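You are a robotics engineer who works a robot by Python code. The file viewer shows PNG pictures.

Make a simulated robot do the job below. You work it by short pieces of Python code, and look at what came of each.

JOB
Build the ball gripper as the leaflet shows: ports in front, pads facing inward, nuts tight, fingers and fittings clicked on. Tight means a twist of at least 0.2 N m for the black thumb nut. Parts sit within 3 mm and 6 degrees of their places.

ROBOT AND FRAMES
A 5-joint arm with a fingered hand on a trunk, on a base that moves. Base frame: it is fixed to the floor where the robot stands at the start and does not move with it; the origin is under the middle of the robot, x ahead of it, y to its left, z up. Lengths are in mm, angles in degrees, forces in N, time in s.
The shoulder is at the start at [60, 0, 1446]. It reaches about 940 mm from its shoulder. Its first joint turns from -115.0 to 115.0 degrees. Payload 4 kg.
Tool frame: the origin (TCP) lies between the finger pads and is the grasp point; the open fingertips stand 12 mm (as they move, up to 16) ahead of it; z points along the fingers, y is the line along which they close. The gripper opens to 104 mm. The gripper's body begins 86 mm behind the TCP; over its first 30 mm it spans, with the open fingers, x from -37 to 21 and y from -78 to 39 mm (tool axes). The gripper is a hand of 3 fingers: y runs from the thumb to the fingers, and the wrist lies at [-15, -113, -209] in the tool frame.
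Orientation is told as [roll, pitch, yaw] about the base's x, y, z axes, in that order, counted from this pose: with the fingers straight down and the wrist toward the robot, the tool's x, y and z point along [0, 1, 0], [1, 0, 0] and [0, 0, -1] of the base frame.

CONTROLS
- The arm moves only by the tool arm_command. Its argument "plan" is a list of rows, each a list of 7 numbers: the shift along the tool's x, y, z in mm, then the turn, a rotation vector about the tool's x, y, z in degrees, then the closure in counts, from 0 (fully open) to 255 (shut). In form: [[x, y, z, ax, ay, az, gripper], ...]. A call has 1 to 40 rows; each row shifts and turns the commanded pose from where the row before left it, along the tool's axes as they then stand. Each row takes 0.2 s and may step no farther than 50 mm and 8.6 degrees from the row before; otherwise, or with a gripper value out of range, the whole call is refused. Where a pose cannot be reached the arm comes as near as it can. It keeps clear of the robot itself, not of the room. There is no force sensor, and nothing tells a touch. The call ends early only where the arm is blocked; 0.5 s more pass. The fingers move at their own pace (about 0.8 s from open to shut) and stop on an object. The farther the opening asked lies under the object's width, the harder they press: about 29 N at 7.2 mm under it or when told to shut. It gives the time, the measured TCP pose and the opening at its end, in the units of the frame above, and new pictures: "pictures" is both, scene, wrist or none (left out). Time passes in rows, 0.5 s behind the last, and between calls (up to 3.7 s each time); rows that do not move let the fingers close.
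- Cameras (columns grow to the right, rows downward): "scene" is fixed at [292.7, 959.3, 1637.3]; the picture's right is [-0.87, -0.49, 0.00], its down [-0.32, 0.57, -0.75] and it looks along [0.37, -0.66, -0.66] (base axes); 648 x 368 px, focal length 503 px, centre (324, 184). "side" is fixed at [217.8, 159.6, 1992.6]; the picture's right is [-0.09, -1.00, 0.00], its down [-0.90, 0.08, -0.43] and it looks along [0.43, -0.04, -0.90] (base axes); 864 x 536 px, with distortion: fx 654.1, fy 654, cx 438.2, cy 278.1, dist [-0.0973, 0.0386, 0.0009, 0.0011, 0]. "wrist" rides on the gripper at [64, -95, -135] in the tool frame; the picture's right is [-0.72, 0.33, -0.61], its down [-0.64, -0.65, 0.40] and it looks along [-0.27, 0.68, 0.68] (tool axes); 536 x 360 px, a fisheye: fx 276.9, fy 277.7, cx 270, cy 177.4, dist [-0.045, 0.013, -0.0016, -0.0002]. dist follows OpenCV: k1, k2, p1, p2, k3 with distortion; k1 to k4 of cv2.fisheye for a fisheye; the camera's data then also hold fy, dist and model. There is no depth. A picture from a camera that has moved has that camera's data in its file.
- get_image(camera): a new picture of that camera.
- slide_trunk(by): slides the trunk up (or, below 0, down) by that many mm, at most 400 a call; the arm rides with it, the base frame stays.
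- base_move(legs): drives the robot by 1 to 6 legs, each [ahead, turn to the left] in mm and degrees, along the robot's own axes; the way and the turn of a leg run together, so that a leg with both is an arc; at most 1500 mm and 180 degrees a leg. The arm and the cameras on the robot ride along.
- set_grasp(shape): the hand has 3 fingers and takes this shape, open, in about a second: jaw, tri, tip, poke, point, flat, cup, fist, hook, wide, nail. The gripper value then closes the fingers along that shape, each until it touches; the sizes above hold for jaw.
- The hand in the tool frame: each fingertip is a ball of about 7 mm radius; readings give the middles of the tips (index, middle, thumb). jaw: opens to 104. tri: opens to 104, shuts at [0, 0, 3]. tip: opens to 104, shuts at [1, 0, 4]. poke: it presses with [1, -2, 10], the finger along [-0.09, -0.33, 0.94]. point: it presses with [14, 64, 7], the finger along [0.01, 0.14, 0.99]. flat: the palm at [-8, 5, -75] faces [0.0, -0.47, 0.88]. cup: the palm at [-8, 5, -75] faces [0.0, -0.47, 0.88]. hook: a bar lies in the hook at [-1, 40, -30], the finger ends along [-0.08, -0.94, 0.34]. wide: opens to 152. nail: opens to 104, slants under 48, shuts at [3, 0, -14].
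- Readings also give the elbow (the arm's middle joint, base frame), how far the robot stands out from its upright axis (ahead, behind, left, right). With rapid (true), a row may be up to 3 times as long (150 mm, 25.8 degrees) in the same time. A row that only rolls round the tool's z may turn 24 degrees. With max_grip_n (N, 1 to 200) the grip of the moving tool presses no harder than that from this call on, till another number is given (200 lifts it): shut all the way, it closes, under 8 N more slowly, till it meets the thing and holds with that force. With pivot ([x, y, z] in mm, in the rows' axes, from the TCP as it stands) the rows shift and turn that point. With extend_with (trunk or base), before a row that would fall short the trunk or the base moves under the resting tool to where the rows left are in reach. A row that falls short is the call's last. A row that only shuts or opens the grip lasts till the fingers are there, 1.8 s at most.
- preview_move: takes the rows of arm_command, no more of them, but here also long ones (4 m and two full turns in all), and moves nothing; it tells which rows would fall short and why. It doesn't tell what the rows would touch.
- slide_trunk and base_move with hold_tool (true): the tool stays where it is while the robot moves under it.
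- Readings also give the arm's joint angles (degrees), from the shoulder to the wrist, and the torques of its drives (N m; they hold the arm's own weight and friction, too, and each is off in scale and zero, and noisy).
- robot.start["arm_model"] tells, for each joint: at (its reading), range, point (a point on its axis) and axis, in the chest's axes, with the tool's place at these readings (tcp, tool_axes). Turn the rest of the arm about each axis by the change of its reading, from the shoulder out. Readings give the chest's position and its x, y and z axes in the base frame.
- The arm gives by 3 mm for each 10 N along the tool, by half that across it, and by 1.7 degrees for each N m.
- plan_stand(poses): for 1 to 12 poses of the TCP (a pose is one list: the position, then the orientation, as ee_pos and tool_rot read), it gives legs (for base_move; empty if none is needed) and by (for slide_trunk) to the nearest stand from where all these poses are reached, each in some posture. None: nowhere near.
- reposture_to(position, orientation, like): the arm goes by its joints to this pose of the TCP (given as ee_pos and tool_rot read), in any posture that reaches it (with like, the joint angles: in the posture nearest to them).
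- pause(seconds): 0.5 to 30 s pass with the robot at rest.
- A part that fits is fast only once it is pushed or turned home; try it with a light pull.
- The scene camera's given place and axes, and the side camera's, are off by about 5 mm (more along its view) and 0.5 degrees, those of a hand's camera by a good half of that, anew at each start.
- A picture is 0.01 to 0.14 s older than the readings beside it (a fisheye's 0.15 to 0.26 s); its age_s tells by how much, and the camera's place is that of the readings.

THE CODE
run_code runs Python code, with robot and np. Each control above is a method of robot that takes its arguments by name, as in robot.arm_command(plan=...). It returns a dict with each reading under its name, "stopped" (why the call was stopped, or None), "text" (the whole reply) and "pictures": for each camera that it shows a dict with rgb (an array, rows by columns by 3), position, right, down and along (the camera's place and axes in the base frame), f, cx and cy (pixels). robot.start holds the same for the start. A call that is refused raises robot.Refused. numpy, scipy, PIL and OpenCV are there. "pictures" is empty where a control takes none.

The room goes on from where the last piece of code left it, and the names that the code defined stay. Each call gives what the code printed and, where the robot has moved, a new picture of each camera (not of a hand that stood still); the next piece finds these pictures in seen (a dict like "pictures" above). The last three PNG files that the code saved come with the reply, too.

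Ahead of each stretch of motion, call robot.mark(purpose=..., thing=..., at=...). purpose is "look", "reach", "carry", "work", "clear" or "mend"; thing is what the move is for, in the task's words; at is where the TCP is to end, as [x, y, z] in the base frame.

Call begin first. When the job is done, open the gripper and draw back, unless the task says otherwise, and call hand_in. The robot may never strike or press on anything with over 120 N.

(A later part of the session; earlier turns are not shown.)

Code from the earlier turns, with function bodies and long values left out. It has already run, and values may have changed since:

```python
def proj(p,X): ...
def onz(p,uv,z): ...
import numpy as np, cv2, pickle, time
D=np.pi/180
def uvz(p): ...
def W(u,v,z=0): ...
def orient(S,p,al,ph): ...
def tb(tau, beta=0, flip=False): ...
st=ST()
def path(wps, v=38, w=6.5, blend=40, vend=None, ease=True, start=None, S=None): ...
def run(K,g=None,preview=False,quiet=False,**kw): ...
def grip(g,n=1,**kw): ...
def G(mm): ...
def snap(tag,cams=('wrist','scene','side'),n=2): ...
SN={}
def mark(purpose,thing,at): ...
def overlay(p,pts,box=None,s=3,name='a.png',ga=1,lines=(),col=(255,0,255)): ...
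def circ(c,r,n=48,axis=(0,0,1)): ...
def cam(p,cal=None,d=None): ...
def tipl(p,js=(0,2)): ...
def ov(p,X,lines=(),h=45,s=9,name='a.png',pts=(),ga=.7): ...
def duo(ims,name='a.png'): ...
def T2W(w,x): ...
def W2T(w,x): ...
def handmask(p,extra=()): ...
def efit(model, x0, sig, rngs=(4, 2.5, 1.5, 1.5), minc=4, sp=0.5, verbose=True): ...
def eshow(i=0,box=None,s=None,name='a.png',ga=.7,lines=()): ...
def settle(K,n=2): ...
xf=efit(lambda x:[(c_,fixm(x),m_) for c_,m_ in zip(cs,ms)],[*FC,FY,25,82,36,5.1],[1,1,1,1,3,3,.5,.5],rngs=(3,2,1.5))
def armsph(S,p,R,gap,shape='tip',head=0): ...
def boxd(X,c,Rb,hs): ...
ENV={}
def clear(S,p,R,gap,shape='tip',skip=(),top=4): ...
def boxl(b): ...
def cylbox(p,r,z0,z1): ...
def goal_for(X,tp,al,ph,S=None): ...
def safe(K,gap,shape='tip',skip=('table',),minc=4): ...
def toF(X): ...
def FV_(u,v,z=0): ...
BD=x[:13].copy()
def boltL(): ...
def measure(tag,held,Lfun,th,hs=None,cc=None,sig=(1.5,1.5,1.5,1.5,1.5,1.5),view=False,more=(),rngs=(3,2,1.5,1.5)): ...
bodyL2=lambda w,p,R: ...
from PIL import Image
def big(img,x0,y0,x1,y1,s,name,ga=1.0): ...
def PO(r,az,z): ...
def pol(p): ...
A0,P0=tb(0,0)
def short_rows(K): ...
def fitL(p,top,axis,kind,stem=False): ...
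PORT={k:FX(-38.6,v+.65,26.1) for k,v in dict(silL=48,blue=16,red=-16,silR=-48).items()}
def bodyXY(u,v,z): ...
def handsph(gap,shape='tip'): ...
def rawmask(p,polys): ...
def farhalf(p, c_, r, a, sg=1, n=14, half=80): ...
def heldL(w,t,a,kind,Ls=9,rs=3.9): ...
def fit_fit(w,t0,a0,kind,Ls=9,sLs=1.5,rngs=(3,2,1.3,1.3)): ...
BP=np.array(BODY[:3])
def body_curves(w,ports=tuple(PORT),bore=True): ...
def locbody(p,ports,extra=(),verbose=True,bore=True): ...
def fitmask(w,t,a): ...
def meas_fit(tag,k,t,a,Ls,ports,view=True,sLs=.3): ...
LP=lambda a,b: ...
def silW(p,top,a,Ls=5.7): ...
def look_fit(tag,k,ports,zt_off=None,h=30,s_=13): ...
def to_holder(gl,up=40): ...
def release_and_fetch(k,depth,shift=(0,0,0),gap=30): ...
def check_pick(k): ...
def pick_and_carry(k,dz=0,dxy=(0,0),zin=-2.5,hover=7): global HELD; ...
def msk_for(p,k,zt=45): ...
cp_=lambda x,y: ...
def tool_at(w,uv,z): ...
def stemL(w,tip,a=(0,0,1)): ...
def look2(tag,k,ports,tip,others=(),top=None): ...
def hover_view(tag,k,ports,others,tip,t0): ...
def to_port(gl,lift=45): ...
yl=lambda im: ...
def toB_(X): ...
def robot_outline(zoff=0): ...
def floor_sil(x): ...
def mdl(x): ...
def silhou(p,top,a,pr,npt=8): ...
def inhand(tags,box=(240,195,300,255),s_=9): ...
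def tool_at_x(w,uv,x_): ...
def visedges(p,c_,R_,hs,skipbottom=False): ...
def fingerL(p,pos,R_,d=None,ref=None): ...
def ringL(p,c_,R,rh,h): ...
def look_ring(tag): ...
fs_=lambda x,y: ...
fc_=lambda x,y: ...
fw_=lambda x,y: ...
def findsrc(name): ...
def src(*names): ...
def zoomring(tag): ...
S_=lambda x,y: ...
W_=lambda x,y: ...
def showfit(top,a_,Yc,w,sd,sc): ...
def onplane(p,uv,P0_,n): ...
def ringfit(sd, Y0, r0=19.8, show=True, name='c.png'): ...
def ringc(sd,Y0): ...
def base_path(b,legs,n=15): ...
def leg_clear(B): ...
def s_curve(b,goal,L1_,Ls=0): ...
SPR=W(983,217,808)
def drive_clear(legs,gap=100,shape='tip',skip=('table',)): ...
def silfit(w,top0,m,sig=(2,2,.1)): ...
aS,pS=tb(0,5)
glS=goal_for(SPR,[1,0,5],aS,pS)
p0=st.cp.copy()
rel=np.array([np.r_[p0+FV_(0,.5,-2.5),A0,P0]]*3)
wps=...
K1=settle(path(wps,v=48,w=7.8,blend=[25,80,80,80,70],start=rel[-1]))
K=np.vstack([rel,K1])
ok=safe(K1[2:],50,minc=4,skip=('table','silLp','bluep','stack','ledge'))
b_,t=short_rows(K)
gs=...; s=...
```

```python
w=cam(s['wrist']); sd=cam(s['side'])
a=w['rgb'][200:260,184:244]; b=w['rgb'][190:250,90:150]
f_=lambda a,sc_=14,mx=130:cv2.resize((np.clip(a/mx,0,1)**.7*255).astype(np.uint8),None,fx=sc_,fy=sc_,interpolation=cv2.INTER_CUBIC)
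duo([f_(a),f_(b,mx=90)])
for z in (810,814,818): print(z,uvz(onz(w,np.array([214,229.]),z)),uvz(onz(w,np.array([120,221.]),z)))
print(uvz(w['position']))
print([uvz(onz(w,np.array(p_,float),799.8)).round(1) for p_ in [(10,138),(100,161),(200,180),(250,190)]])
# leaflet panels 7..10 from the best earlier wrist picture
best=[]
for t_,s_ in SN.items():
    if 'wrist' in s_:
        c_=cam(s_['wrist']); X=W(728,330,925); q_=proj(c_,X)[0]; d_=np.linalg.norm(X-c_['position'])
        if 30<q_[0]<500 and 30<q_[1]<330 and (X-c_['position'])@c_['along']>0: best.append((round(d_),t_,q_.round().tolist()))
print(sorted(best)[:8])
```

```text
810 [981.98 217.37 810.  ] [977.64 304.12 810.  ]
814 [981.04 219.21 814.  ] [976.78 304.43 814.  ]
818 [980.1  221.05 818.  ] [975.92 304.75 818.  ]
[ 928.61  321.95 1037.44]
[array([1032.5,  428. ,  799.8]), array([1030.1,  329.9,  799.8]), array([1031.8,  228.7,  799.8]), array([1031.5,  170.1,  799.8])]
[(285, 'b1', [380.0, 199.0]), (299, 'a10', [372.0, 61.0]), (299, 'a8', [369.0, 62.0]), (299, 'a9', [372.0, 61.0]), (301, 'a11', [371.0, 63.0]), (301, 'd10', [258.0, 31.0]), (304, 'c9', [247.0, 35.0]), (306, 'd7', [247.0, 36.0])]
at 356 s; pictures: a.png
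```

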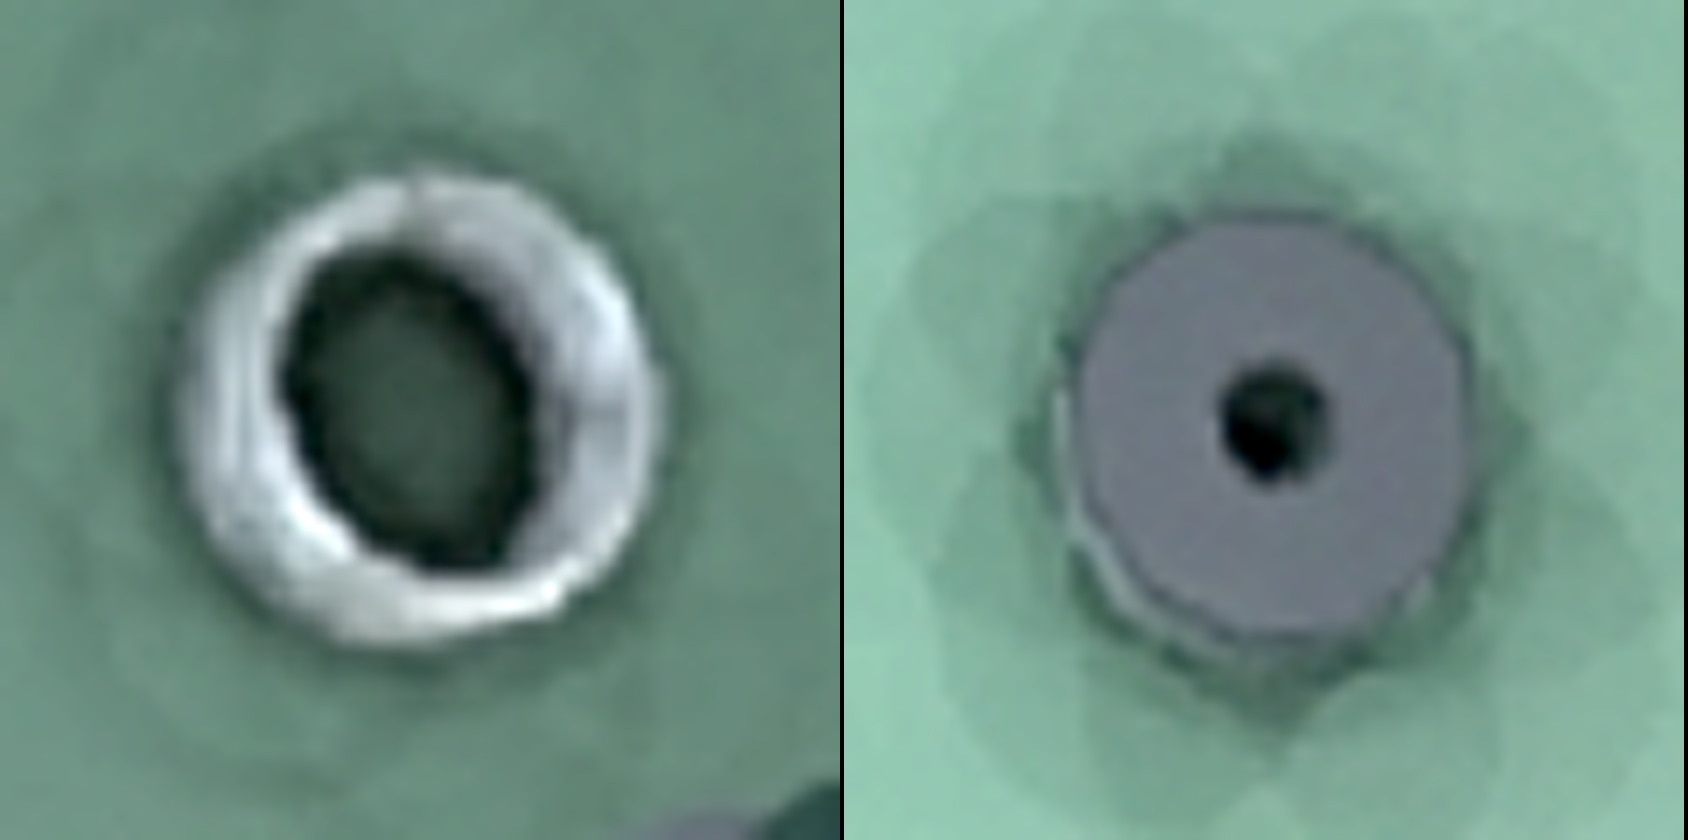

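```python
src('farhalf','nearhalf')
def arc_side(p,c_,R,sign,n=20,span=75):
    # half circle pointing away from (sign=1) or toward (sign=-1) the camera
    d=np.array(c_)-p['position']; a0=np.arctan2(d[1],d[0])+(0 if sign>0 else np.pi); t=a0+np.linspace(-span,span,n)*D
    return np.array(c_)+R*np.c_[np.cos(t),np.sin(t),0*t]
TZ=799.8
def sprL(p,x):
    c0=W(x[0],x[1],TZ); R,ri,h=x[2:5]; wr=(R-ri)/2
    return [arc_side(p,c0+[0,0,h-wr*.6],R,1),arc_side(p,c0+[0,0,wr*.6],R,-1),arc_side(p,c0+[0,0,h-wr*.6],ri,-1,span=55),arc_side(p,c0+[0,0,wr*.6],ri,1,span=55)]
xs=efit(lambda x:[(w,sprL(w,x),None)],[982.5,216,13.7,11,14],[3,3,2,2,4],rngs=(3,2,1.5,1.2)); im1=eshow(0,name=None,ga=.6)
def nutL(p,x):
    c0=W(x[0],x[1],TZ); R,h=x[2:4]
    return [circ(c0+[0,0,h],R,40),circ(c0+[0,0,h],3.2,16)]
xn=efit(lambda x:[(w,nutL(w,x),None)],[977,304.4,12,14],[3,3,2,.1],rngs=(3,2,1.5,1.2),minc=2); im2=eshow(0,name=None,ga=.5)
duo([im1,im2])
sd=cam(SN['r7']['side']); im=sd['rgb'][232:282,385:545]
Image.fromarray(cv2.resize(np.clip(im,0,255).astype(np.uint8),None,fx=10,fy=10,interpolation=cv2.INTER_CUBIC)).save('b.png')
ims=[]
for t_ in ['d10','c9','b1']:
    c_=cam(SN[t_]['wrist']); q_=proj(c_,W(728,300,925))[0].astype(int); y0=max(0,q_[1]-60); x0=max(0,q_[0]-80)
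    ims.append(f_(c_['rgb'][y0:y0+130,x0:x0+160],4,200))
duo(ims,'c.png')
```

```text
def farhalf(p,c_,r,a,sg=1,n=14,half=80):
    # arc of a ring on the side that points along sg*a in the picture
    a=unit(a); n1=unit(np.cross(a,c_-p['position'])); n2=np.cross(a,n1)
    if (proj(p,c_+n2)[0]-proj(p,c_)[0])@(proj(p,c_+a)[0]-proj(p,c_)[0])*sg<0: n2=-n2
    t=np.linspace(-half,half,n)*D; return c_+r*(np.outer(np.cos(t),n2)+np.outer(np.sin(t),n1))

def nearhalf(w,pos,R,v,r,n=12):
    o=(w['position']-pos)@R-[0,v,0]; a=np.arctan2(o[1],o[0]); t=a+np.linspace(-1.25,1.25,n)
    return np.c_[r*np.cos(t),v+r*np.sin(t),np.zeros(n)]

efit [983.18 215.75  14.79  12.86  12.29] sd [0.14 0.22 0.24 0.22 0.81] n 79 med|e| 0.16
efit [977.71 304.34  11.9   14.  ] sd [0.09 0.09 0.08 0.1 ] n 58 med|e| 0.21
at 356 s; pictures: a.png, b.png, c.png
```

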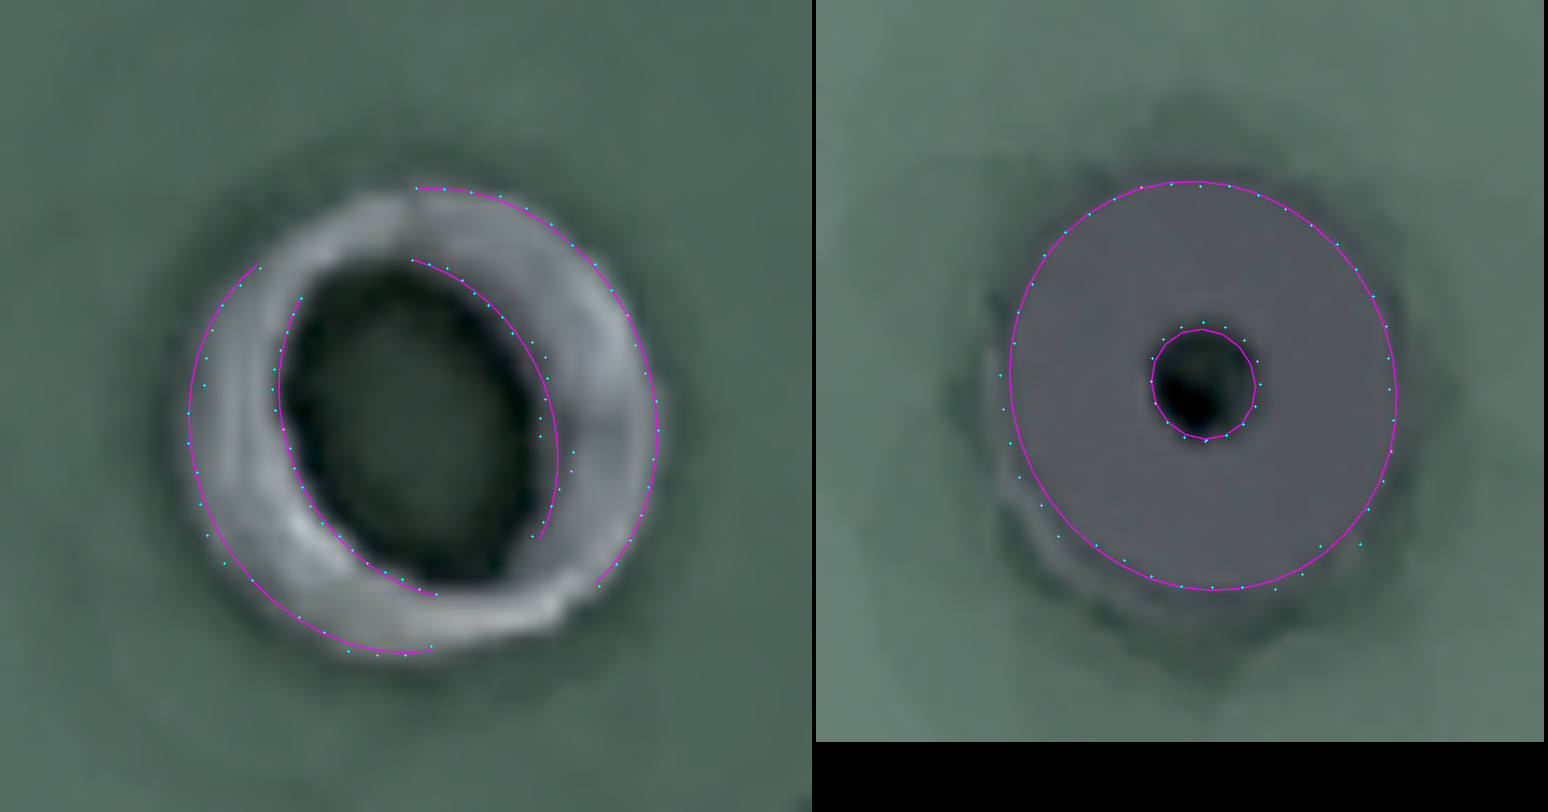

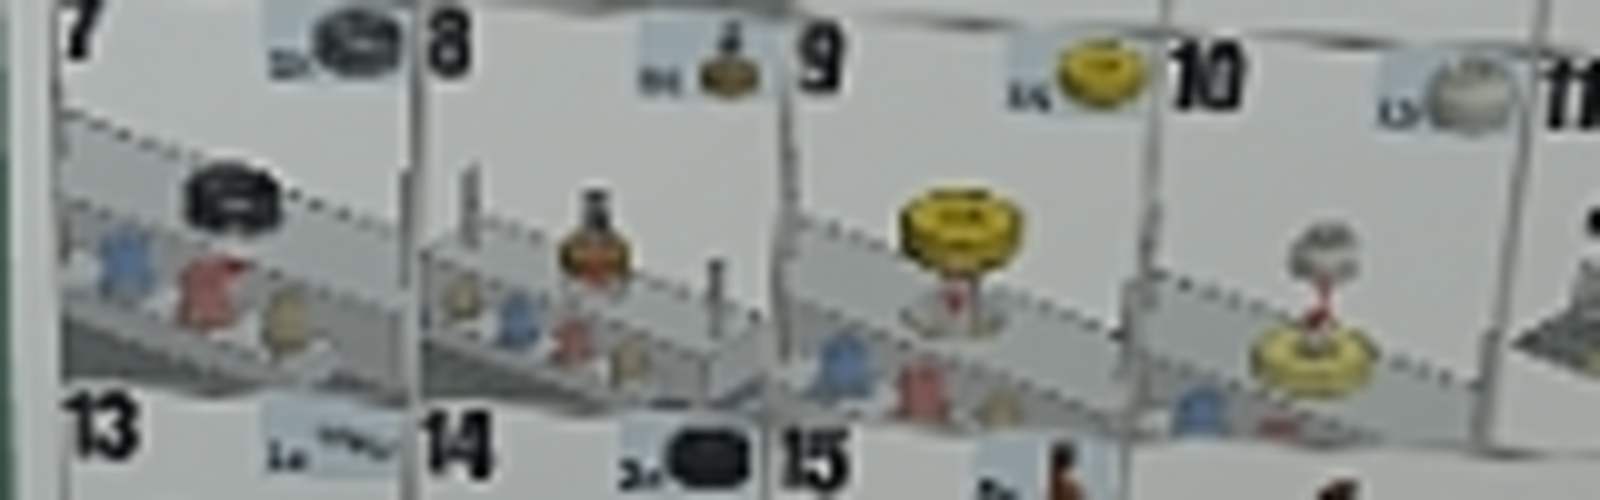

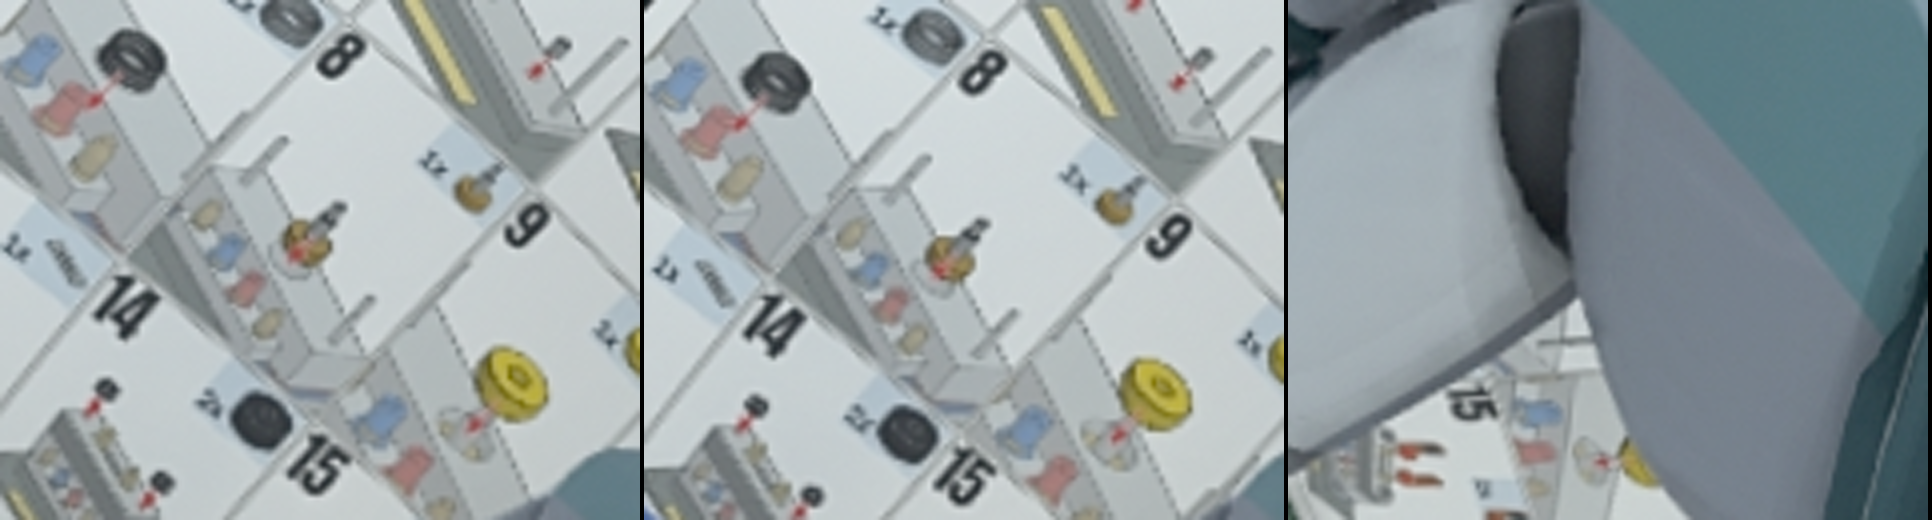

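```python
p=cam(SN['s1']['side']); P,I=armsph(p['S'],p['tp'],p['tR'],50,'tip',st.head)
L=[circ(x_[:3],x_[3],24,axis=x_[:3]-p['position']) for k,v in P.items() for x_ in (v[::3] if k!='fore' else v[::2])]
c0,Rb,hs=ENV['leaflet']
L+=boxl(ENV['leaflet'])
duo([overlay(p,[],(400,0,560,190),5,None,.8,L),overlay(p,[],(400,0,560,190),5,None,.8,[])])
for tau,beta in [(0,0),(0,2),(-6,0),(-6,2),(-10,0),(-10,2)]:
    a,p_=tb(tau,beta); gl=goal_for(W(983.2,215.8,TZ+10),[.6,0,3.3],a,p_); R,_=orient(st.S,gl,a,p_); P,I=armsph(st.S,gl,R,45,'tip',st.head)
    d=boxd(P['fore'][:,:3],c0,Rb,hs)-P['fore'][:,3]; i=d.argmin()
    print(tau,beta,clear(st.S,gl,R,45,'tip',('table',),3)[0],i,uvz(P['fore'][i,:3]),P['fore'][i,3])
print({k:np.round(v[[0,-1]],1).tolist() for k,v in handsph(45).items()})
```

```text
0 0 [(0.8, 'leaflet', 'fore'), (16.2, 'wall', 'index'), (267.7, 'nut1', 'cam')] 2 [ 861.96  272.47 1069.42] 46.0
0 2 [(6.3, 'leaflet', 'fore'), (14.9, 'wall', 'index'), (274.1, 'nut1', 'cam')] 2 [ 867.44  269.07 1072.81] 46.0
-6 0 [(4.2, 'leaflet', 'fore'), (12.1, 'wall', 'index'), (254.4, 'nut1', 'cam')] 2 [ 864.89  276.68 1069.89] 46.0
-6 2 [(9.9, 'leaflet', 'fore'), (10.7, 'wall', 'index'), (260.1, 'nut1', 'cam')] 2 [ 870.54  273.56 1073.27] 46.0
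-10 0 [(4.8, 'leaflet', 'fore'), (10.5, 'wall', 'index'), (244.8, 'nut1', 'cam')] 2 [ 865.16  280.53 1069.03] 46.0
-10 2 [(9.1, 'wall', 'index'), (10.5, 'leaflet', 'fore'), (250.0, 'nut1', 'cam')] 2 [ 870.79  277.66 1072.44] 46.0
{'index': [[0.5, 29.5, 5.0, 8.0], [6.0, 30.0, -75.0, 11.0]], 'middle': [[-9.0, -4.0, -52.0, 8.0], [-14.0, 28.0, -75.0, 11.0]], 'thumb': [[0.0, -30.5, 4.0, 9.0], [3.0, -30.0, -82.0, 15.0]], 'palm': [[5.0, 22.0, -85.0, 14.0], [-20.0, -45.0, -125.0, 20.0]], 'wrist': [[-15.0, -62.0, -141.0, 36.0], [-15.0, -113.5, -209.0, 50.0]], 'cam': [[69.0, -107.0, -147.0, 22.0], [15.0, -85.0, -160.0, 12.0]]}
at 356 s; pictures: a.png
```

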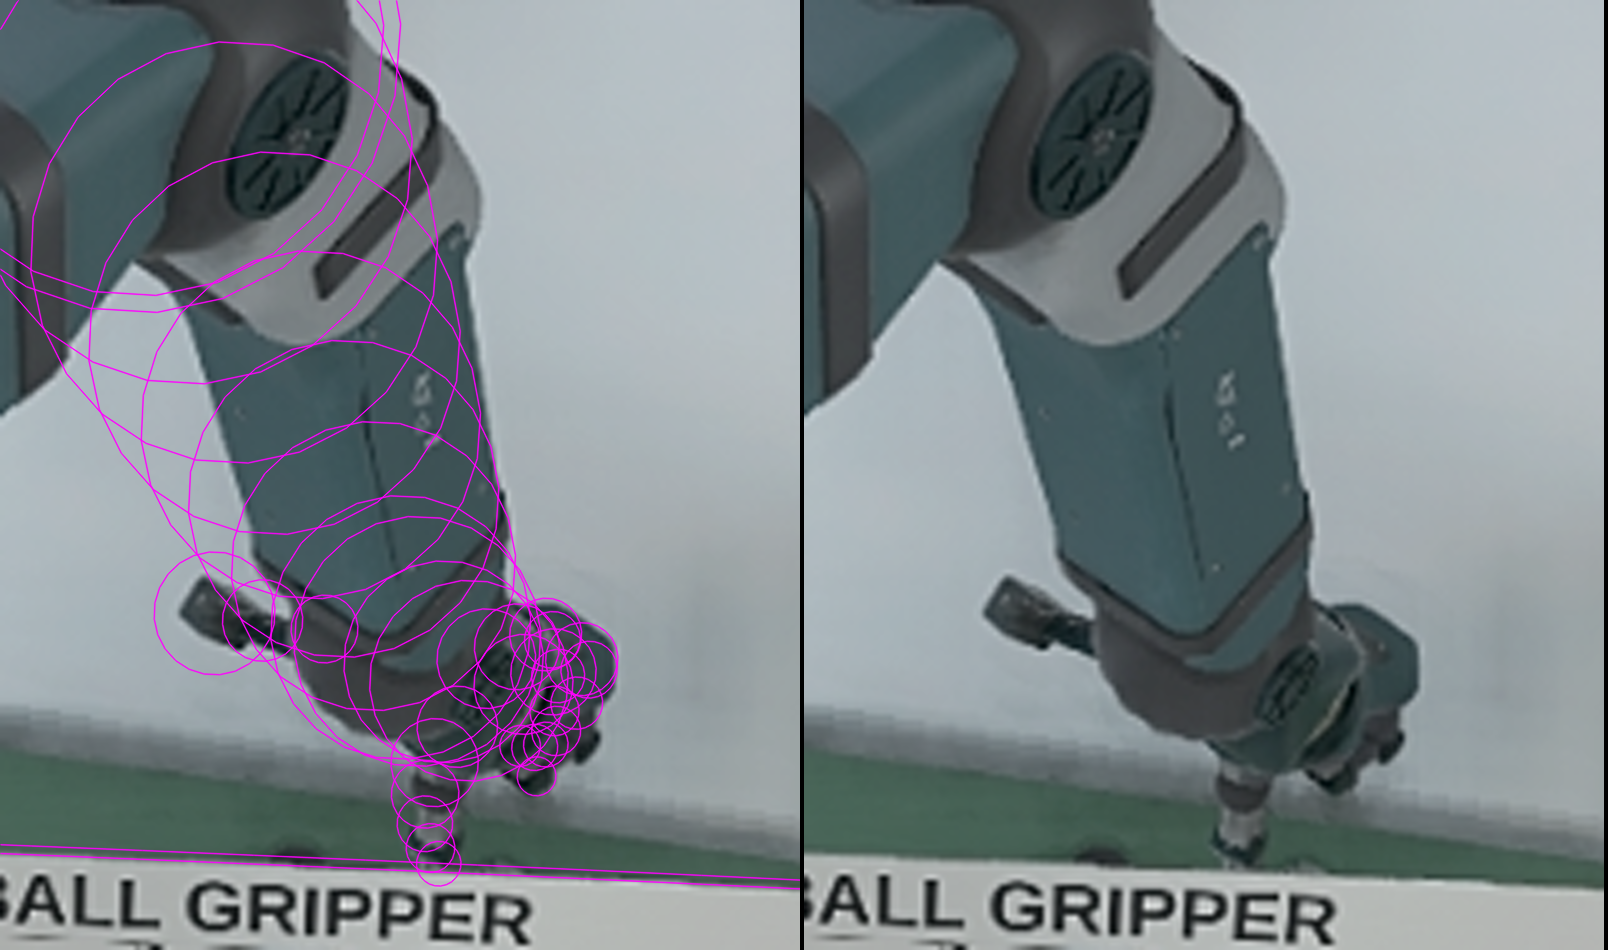

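```python
SPR=W(983.0,216.2,TZ); NUT2=W(977.7,304.3,TZ)
aS,pS=tb(-5,0.5)
glS=goal_for(SPR+[0,0,10],[.6,0,3.3],aS,pS)+FV_(1.0,-1.2,1.0)
K=settle(path([(glS+FV_(-3,1.5,42),aS,pS),(glS+[0,0,3],aS,pS)],v=26,w=5,blend=[25]))
ok=safe(K,42,minc=3); b_,t=short_rows(K); print(t,len(K))
if ok and not b_:
    mark('reach','spring',glS); r=run(K,g=G(42))
    s=snap('s2',n=5); w=cam(s['wrist']); m=handmask(w)
    xs2=efit(lambda x:[(w,sprL(w,x),m)],xs,[3,3,.3,.3,1],rngs=(4,2,1.5,1.2)); im1=eshow(0,box=(200,180,300,280),s=8,name=None,ga=.6,lines=tipl(w))
    xn2=efit(lambda x:[(w,nutL(w,x),None)],xn,[3,3,2,.1],rngs=(4,2,1.5,1.2),minc=2); im2=eshow(0,name=None,ga=.5)
    duo([im1,im2]); print('spring mid in tool',W2T(w,W(xs2[0],xs2[1],TZ+10)))
```

```text
clear [(6.7, 'leaflet', 'fore', 5), (12.2, 'wall', 'index', 5), (261.2, 'nut1', 'cam', 5), (286.5, 'f1', 'wrist', 5)] reach 625 n 8 OK (array([ 33.,  84.,  65., -21.,  -8.]), array([ 33.,  98.,  81., -18.,  -1.]))
every row is in reach 8
t 357.4 stop=None p [1004.6  -47.5  817.7] uvz [983.04 212.41 817.7 ] err(uvz) [-0.86 -2.29  0.56] erot [ 0.05 -0.13 -0.18] gap 41.5
   al,ph,psi,off [ 36.88  -8.45 -46.56   0.2 ] S [ 482.72  508.48 1442.  ] head -13.6 q [ 32.8  98.3  64.9 -20.   -8.3] tq [ -0.42 -19.1   -3.66  -0.68   0.07] tips [[0.5, 27.8, 4.4], [-8.9, -3.8, -46.9], [0.3, -29.3, 2.4]]
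efit [983.69 214.82  14.77  13.12  13.88] sd [0.13 0.14 0.17 0.16 0.28] n 58 med|e| 0.22
efit [978.97 303.26  12.73  14.01] sd [0.08 0.07 0.06 0.1 ] n 56 med|e| 0.43
spring mid in tool [ 3.13 -0.36  7.66]
at 357 s; pictures: scene, wrist, side, a.png
```

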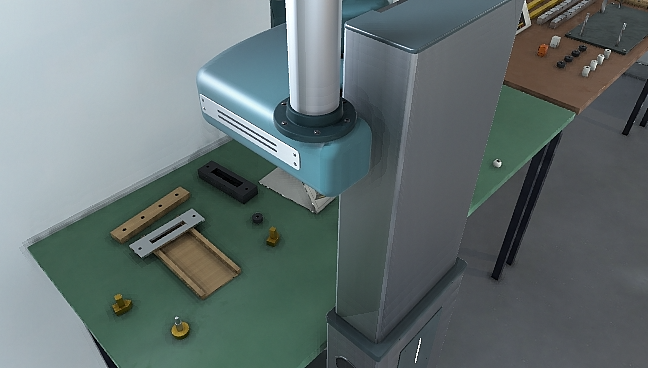

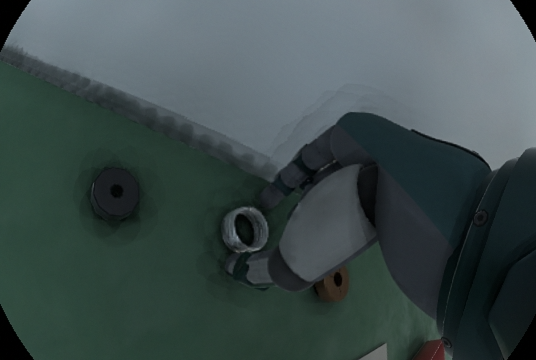

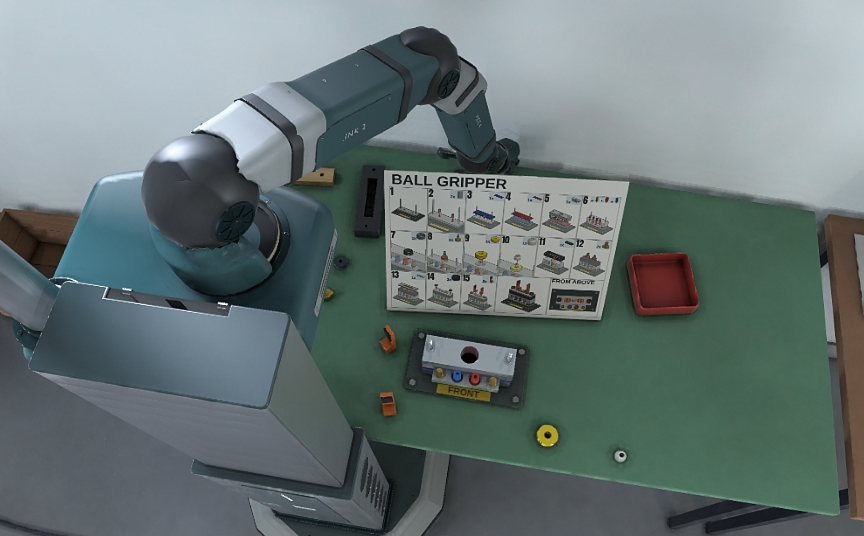

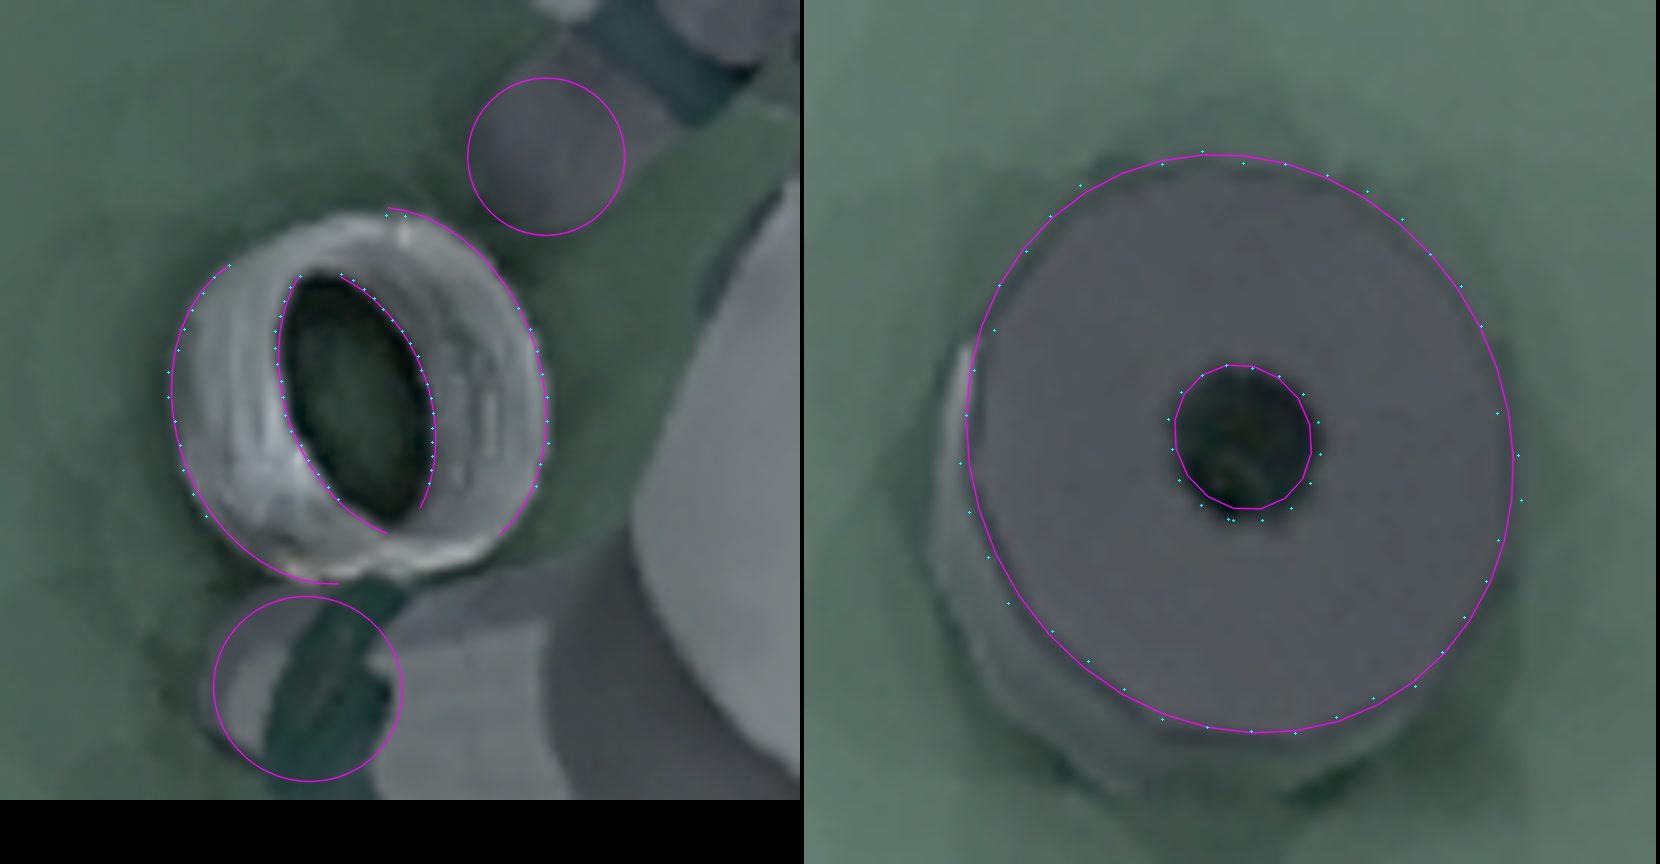

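```python
a=w['rgb'][255:315,300:365]
for z in (800,808,816): print(z,uvz(onz(w,np.array([337,281.]),z)),np.linalg.norm(onz(w,np.array([337,266.]),z)-onz(w,np.array([333,302.]),z)))
a2=SN['s1']['wrist']['rgb'][240:340,260:380]
duo([f_(a,12,130),f_(a2,7,130)])
# the leaflet, rectified from the sharpest wrist pictures
LC=[W(793,412,1064),W(843,-4,1064),W(695,-24,804),W(644,396,804)]
def rectify(p,x0=0,x1=1,y0=0,y1=1,res=3.2):
    nx=int(420*(x1-x0)*res); ny=int(300*(y1-y0)*res); X,Y=np.meshgrid(np.linspace(x0,x1,nx),np.linspace(y0,y1,ny))
    P=(LC[0]*((1-X)*(1-Y))[...,None]+LC[1]*(X*(1-Y))[...,None]+LC[2]*(X*Y)[...,None]+LC[3]*((1-X)*Y)[...,None]).reshape(-1,3)
    q=proj(p,P).reshape(ny,nx,2).astype(np.float32)
    im=cv2.remap(p['rgb'].astype(np.float32),q[...,0],q[...,1],cv2.INTER_CUBIC)
    return (np.clip(im/np.percentile(im,99),0,1)*255).astype(np.uint8)
cands=[]
for t_,s_ in SN.items():
    if 'wrist' in s_:
        c_=cam(s_['wrist']); X=np.array([LC[0]*.2+LC[3]*.3+LC[1]*.2+LC[2]*.3,LC[0]*.4+LC[3]*.5+LC[1]*.05+LC[2]*.05,LC[0]*.05+LC[3]*.05+LC[1]*.4+LC[2]*.5]); q_=proj(c_,X); m_=handmask(s_['wrist'])
        okk=[(5<a_[0]<530 and 5<a_[1]<355 and m_[int(a_[1]),int(a_[0])]==0) for a_ in q_]
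        if okk[0]: cands.append((round(np.linalg.norm(X[0]-c_['position'])),t_,sum(okk)))
print(sorted(cands)[:25])
Image.fromarray(rectify(cam(SN['r7']['side']),res=3.6)).save('b.png')
```

```text
800 [959.11 100.06 800.  ] 36.25616640068543
808 [957.42 111.86 808.  ] 34.30594737318216
816 [955.72 123.67 816.  ] 32.35572834567897
[(216, 'f13', np.int64(1)), (217, 'f6', np.int64(1)), (222, 'f5', np.int64(1)), (293, 'c10', np.int64(1)), (294, 'c11', np.int64(1)), (301, 'b4', np.int64(1)), (301, 'b5', np.int64(1)), (304, 'b3', np.int64(1)), (325, 'e8', np.int64(1)), (341, 'e7', np.int64(2)), (346, 'e6', np.int64(2)), (349, 'c4', np.int64(2)), (353, 'f0', np.int64(2)), (359, 'a1', np.int64(1)), (362, 'b1', np.int64(1))]
at 357 s; pictures: a.png, b.png
```

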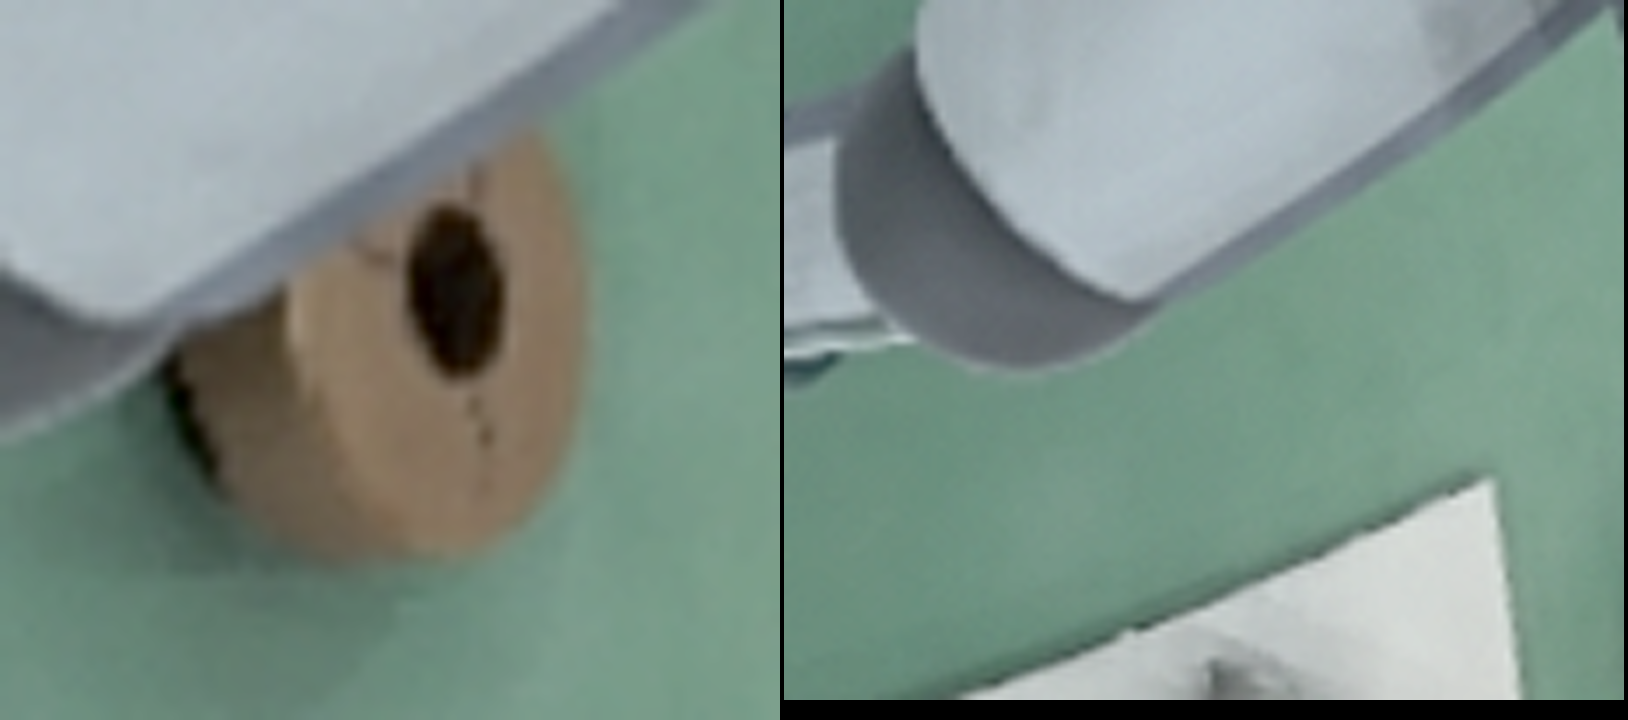

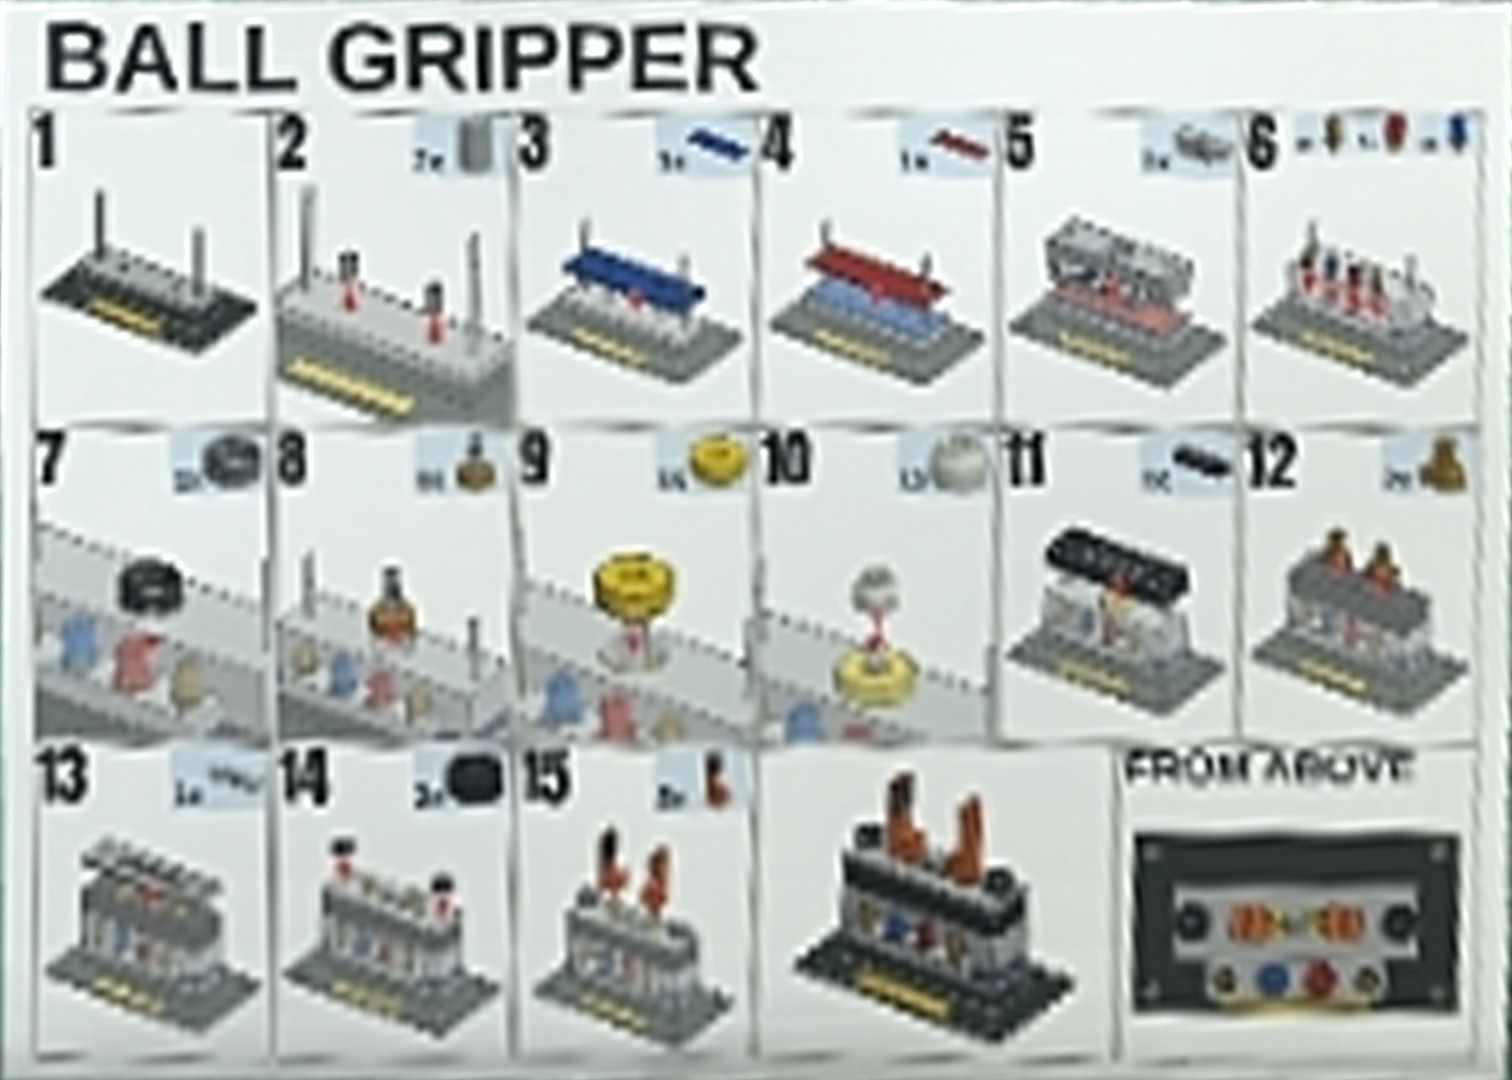

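```python
ENV['brown']=cylbox(W(957,118,0),20,800,817); ENV['nut2']=cylbox(NUT2,13,800,814)
d_=st.cR@np.array([2.8,0,0]); d_[2]=-3.5
K=settle(np.array([np.r_[st.cp+d_*.6,aS,pS],np.r_[st.cp+d_,aS,pS]]),1)
mark('reach','spring',K[-1,:3]); r=run(K,g=[G(42),G(40),G(38)])
s=snap('s3',('wrist',),n=4); w=cam(s['wrist']); m=handmask(w)
xs3=efit(lambda x:[(w,sprL(w,x),m)],xs2,[3,3,.1,.1,.2],rngs=(3,2,1.5,1.2)); im1=eshow(0,box=(200,180,300,280),s=8,name='a.png',ga=.6,lines=tipl(w))
e=W2T(w,W(xs3[0],xs3[1],TZ+10.5)); print('spring mid in tool',e)
if abs(e[0]-.3)<1.6 and abs(e[2]-3.4)<2.2:
    r=grip(255,max_grip_n=7)
    s=snap('s4',('wrist',),n=4); w=cam(s['wrist']); m=handmask(w)
    xs4=efit(lambda x:[(w,sprL(w,x),m)],xs3,[3,3,.1,.1,.2],rngs=(3,2,1.5,1.2)); im2=eshow(0,box=(200,180,300,280),s=8,name=None,ga=.6,lines=tipl(w)); duo([im1,im2])
    print('spring bottom in tool',W2T(w,W(xs4[0],xs4[1],TZ)))
```

```text
t 358.6 stop=None p [1006.5  -44.5  812.7] uvz [984.1 215.8 812.7] err(uvz) [-0.96 -1.44 -0.94] erot [-0.05  0.13 -0.1 ] gap 37.5
   al,ph,psi,off [ 36.7   -8.46 -46.11  -0.07] S [ 482.62  508.46 1442.  ] head -13.6 q [ 32.5  99.   64.2 -20.   -8.5] tq [ -0.33 -19.    -3.75  -0.63   0.02] tips [[0.8, 24.8, 3.5], [-8.9, -3.8, -46.9], [-0.5, -25.3, 1.8]]
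efit [984.15 215.46  14.75  13.12  13.92] sd [0.15 0.1  0.09 0.08 0.15] n 42 med|e| 0.09
spring mid in tool [-0.08  0.21  2.41]
t 359.9 stop=None p [1006.6  -44.5  812.6] uvz [984.2  215.83 812.6 ] err(uvz) [-0.86 -1.42 -1.04] erot [-0.05  0.13 -0.1 ] gap 28.8
   al,ph,psi,off [ 36.7   -8.46 -46.11  -0.07] S [ 482.72  508.48 1441.99] head -13.6 q [ 32.5  99.   64.2 -20.   -8.5] tq [ -0.23 -18.54  -4.14  -0.61   0.02] tips [[-0.3, 18.8, 4.1], [-8.9, -3.2, -51.9], [-0.5, -21.0, 2.1]]
efit [984.76 215.2   14.74  13.14  13.86] sd [0.24 0.12 0.09 0.09 0.16] n 25 med|e| 0.18
spring bottom in tool [ 0.8   0.9  12.77]
at 360 s; pictures: scene, wrist, side, a.png
```

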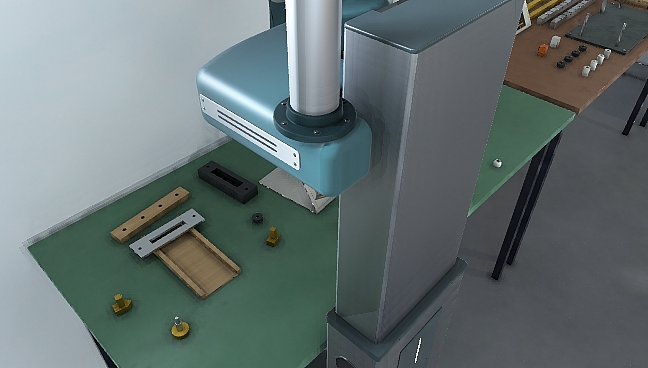

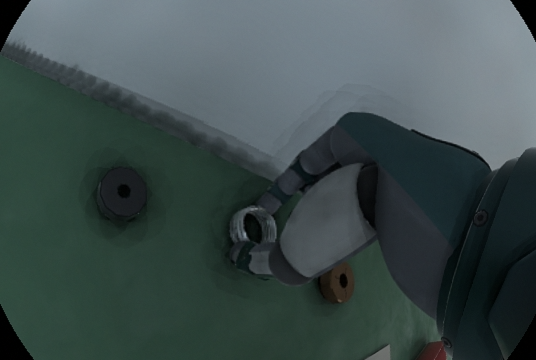

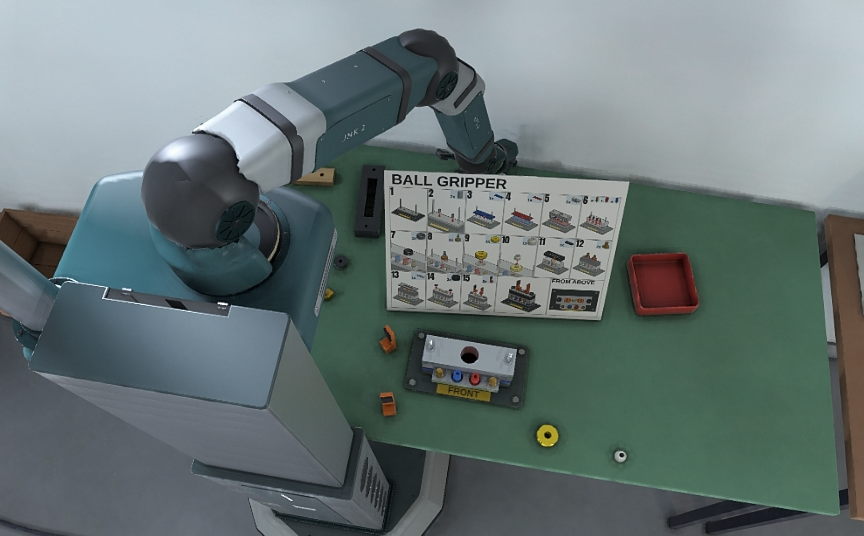

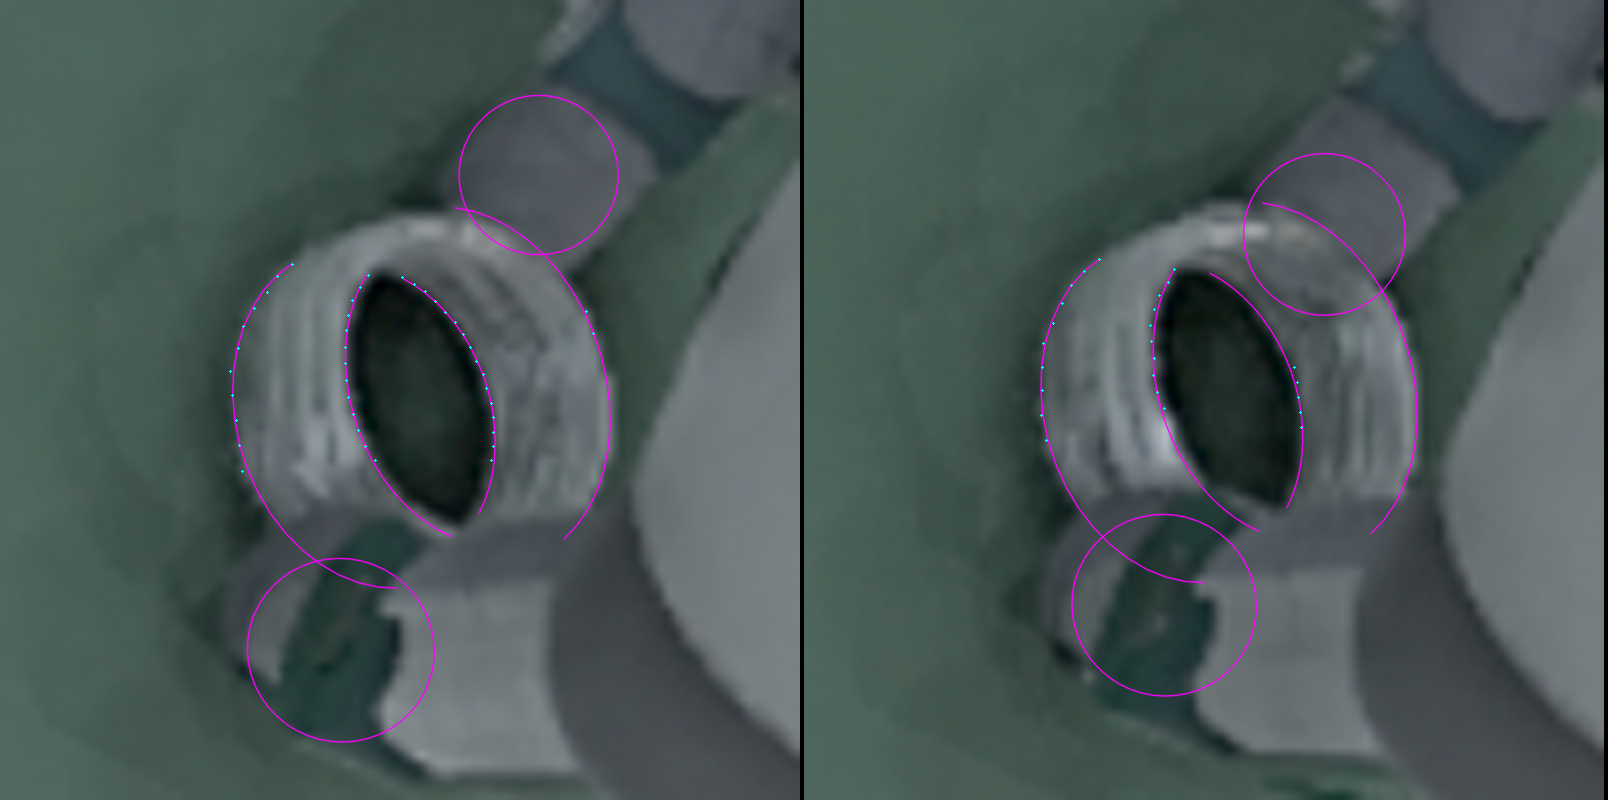

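```python
print(uvz(BP),BD, uvz(xf[:3]))
spT=W2T(w,W(xs4[0],xs4[1],TZ)); spA=w['tR'].T@np.array([0,0,1.])
BORE=BP.copy()
HELD=np.array([np.r_[spT+spA*7+np.array([8*np.cos(t),8*np.sin(t),0]),7] for t in np.linspace(0,2*np.pi,9)[:-1]])
gl=goal_for(BORE+[0,0,5],spT,aS,pS)-FV_(-1.0,2.5,0)
wps=[(st.cp+FV_(-2,1,50),aS,pS),(st.cp+FV_(-20,10,215),aS,pS),(PO(500,-35,1122),aS,pS),(PO(410,-52,1108),aS,pS),(gl+W(25,-12,105),aS,pS),(gl+[0,0,35],aS,pS),(gl,aS,pS)]
K=settle(path(wps,v=42,w=7.5,blend=[30,80,80,80,60,20]))
ok=safe(K[1:],30,minc=2); b_,t=short_rows(K); print(t,len(K))
if ok and not b_:
    mark('carry','spring',gl-[0,0,7]); r=run(K)
    s=snap('s5',n=5); p=s['wrist']
    hm=cv2.convexHull(proj(cam(p),np.vstack([circ(T2W(cam(p),spT),18),circ(T2W(cam(p),spT+spA*15),18)])).astype(np.float32))[:,0]
    w=locbody(p,(),[hm]+[msk_for(p,o,25) for o in PORT],bore=False)
    print('true-cmd',toF(w['tp'])-toF(st.cp),'spring bottom rel bore',toF(T2W(w,spT))-toF(BORE))
    def sprW(p,c0,a,R=14.75,ri=13.1,h=13.9):
        return [circ(c0+a*.5,R,axis=a),circ(c0+a*(h-.5),R,axis=a),circ(c0+a*(h-.5),ri,axis=a)]
    duo([ov(w,BORE+[0,0,8],sprW(w,T2W(w,spT),w['tR']@spA)+[circ(BORE,16)],h=45,s=9,name=None),ov(w,BORE+[0,0,8],[],h=45,s=9,name=None)])
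```

```text
[551.61 221.74 880.72] [36.   20.72 50.34 60.05 38.08 47.97 16.35 16.01 10.29  4.17 24.94 82.    3.45] [552.22 221.09 833.88]
clear [(4.0, 'stack', 'held', 19), (16.2, 'studL', 'thumb', 19), (16.9, 'wall', 'index', 0), (17.4, 'leaflet', 'wrist', 0)] reach 591 n 22 OK (array([ 32.,  41.,  77., -69.,  -8.]), array([ 80.,  89., 141., -22.,  -8.]))
every row is in reach 23
t 364.7 stop=None p [592.3  69.1 898. ] uvz [554.62 219.08 898.  ] err(uvz) [ 1.95 -1.02 -0.52] erot [ 0.03 -0.09  0.1 ] gap 27.0
   al,ph,psi,off [ 36.78  -8.08 -92.79  -0.09] S [ 482.62  508.46 1442.  ] head -13.6 q [ 79.3  85.8 126.1 -68.7  -8.2] tq [ -0.47 -13.64   2.1   -0.62  -0.03] tips [[-0.3, 18.8, 4.1], [-7.6, -1.5, -57.5], [-1.3, -19.7, 3.4]]
efit [-1.09  2.53  0.29 -0.1  -0.3  -0.06] sd [0.08 0.14 0.23 0.07 0.07 0.04] n 124 med|e| 0.18
true-cmd [ 0.25  1.14 -0.23] spring bottom rel bore [ 1.34 -1.35  4.77]
at 365 s; pictures: scene, wrist, side, a.png
```

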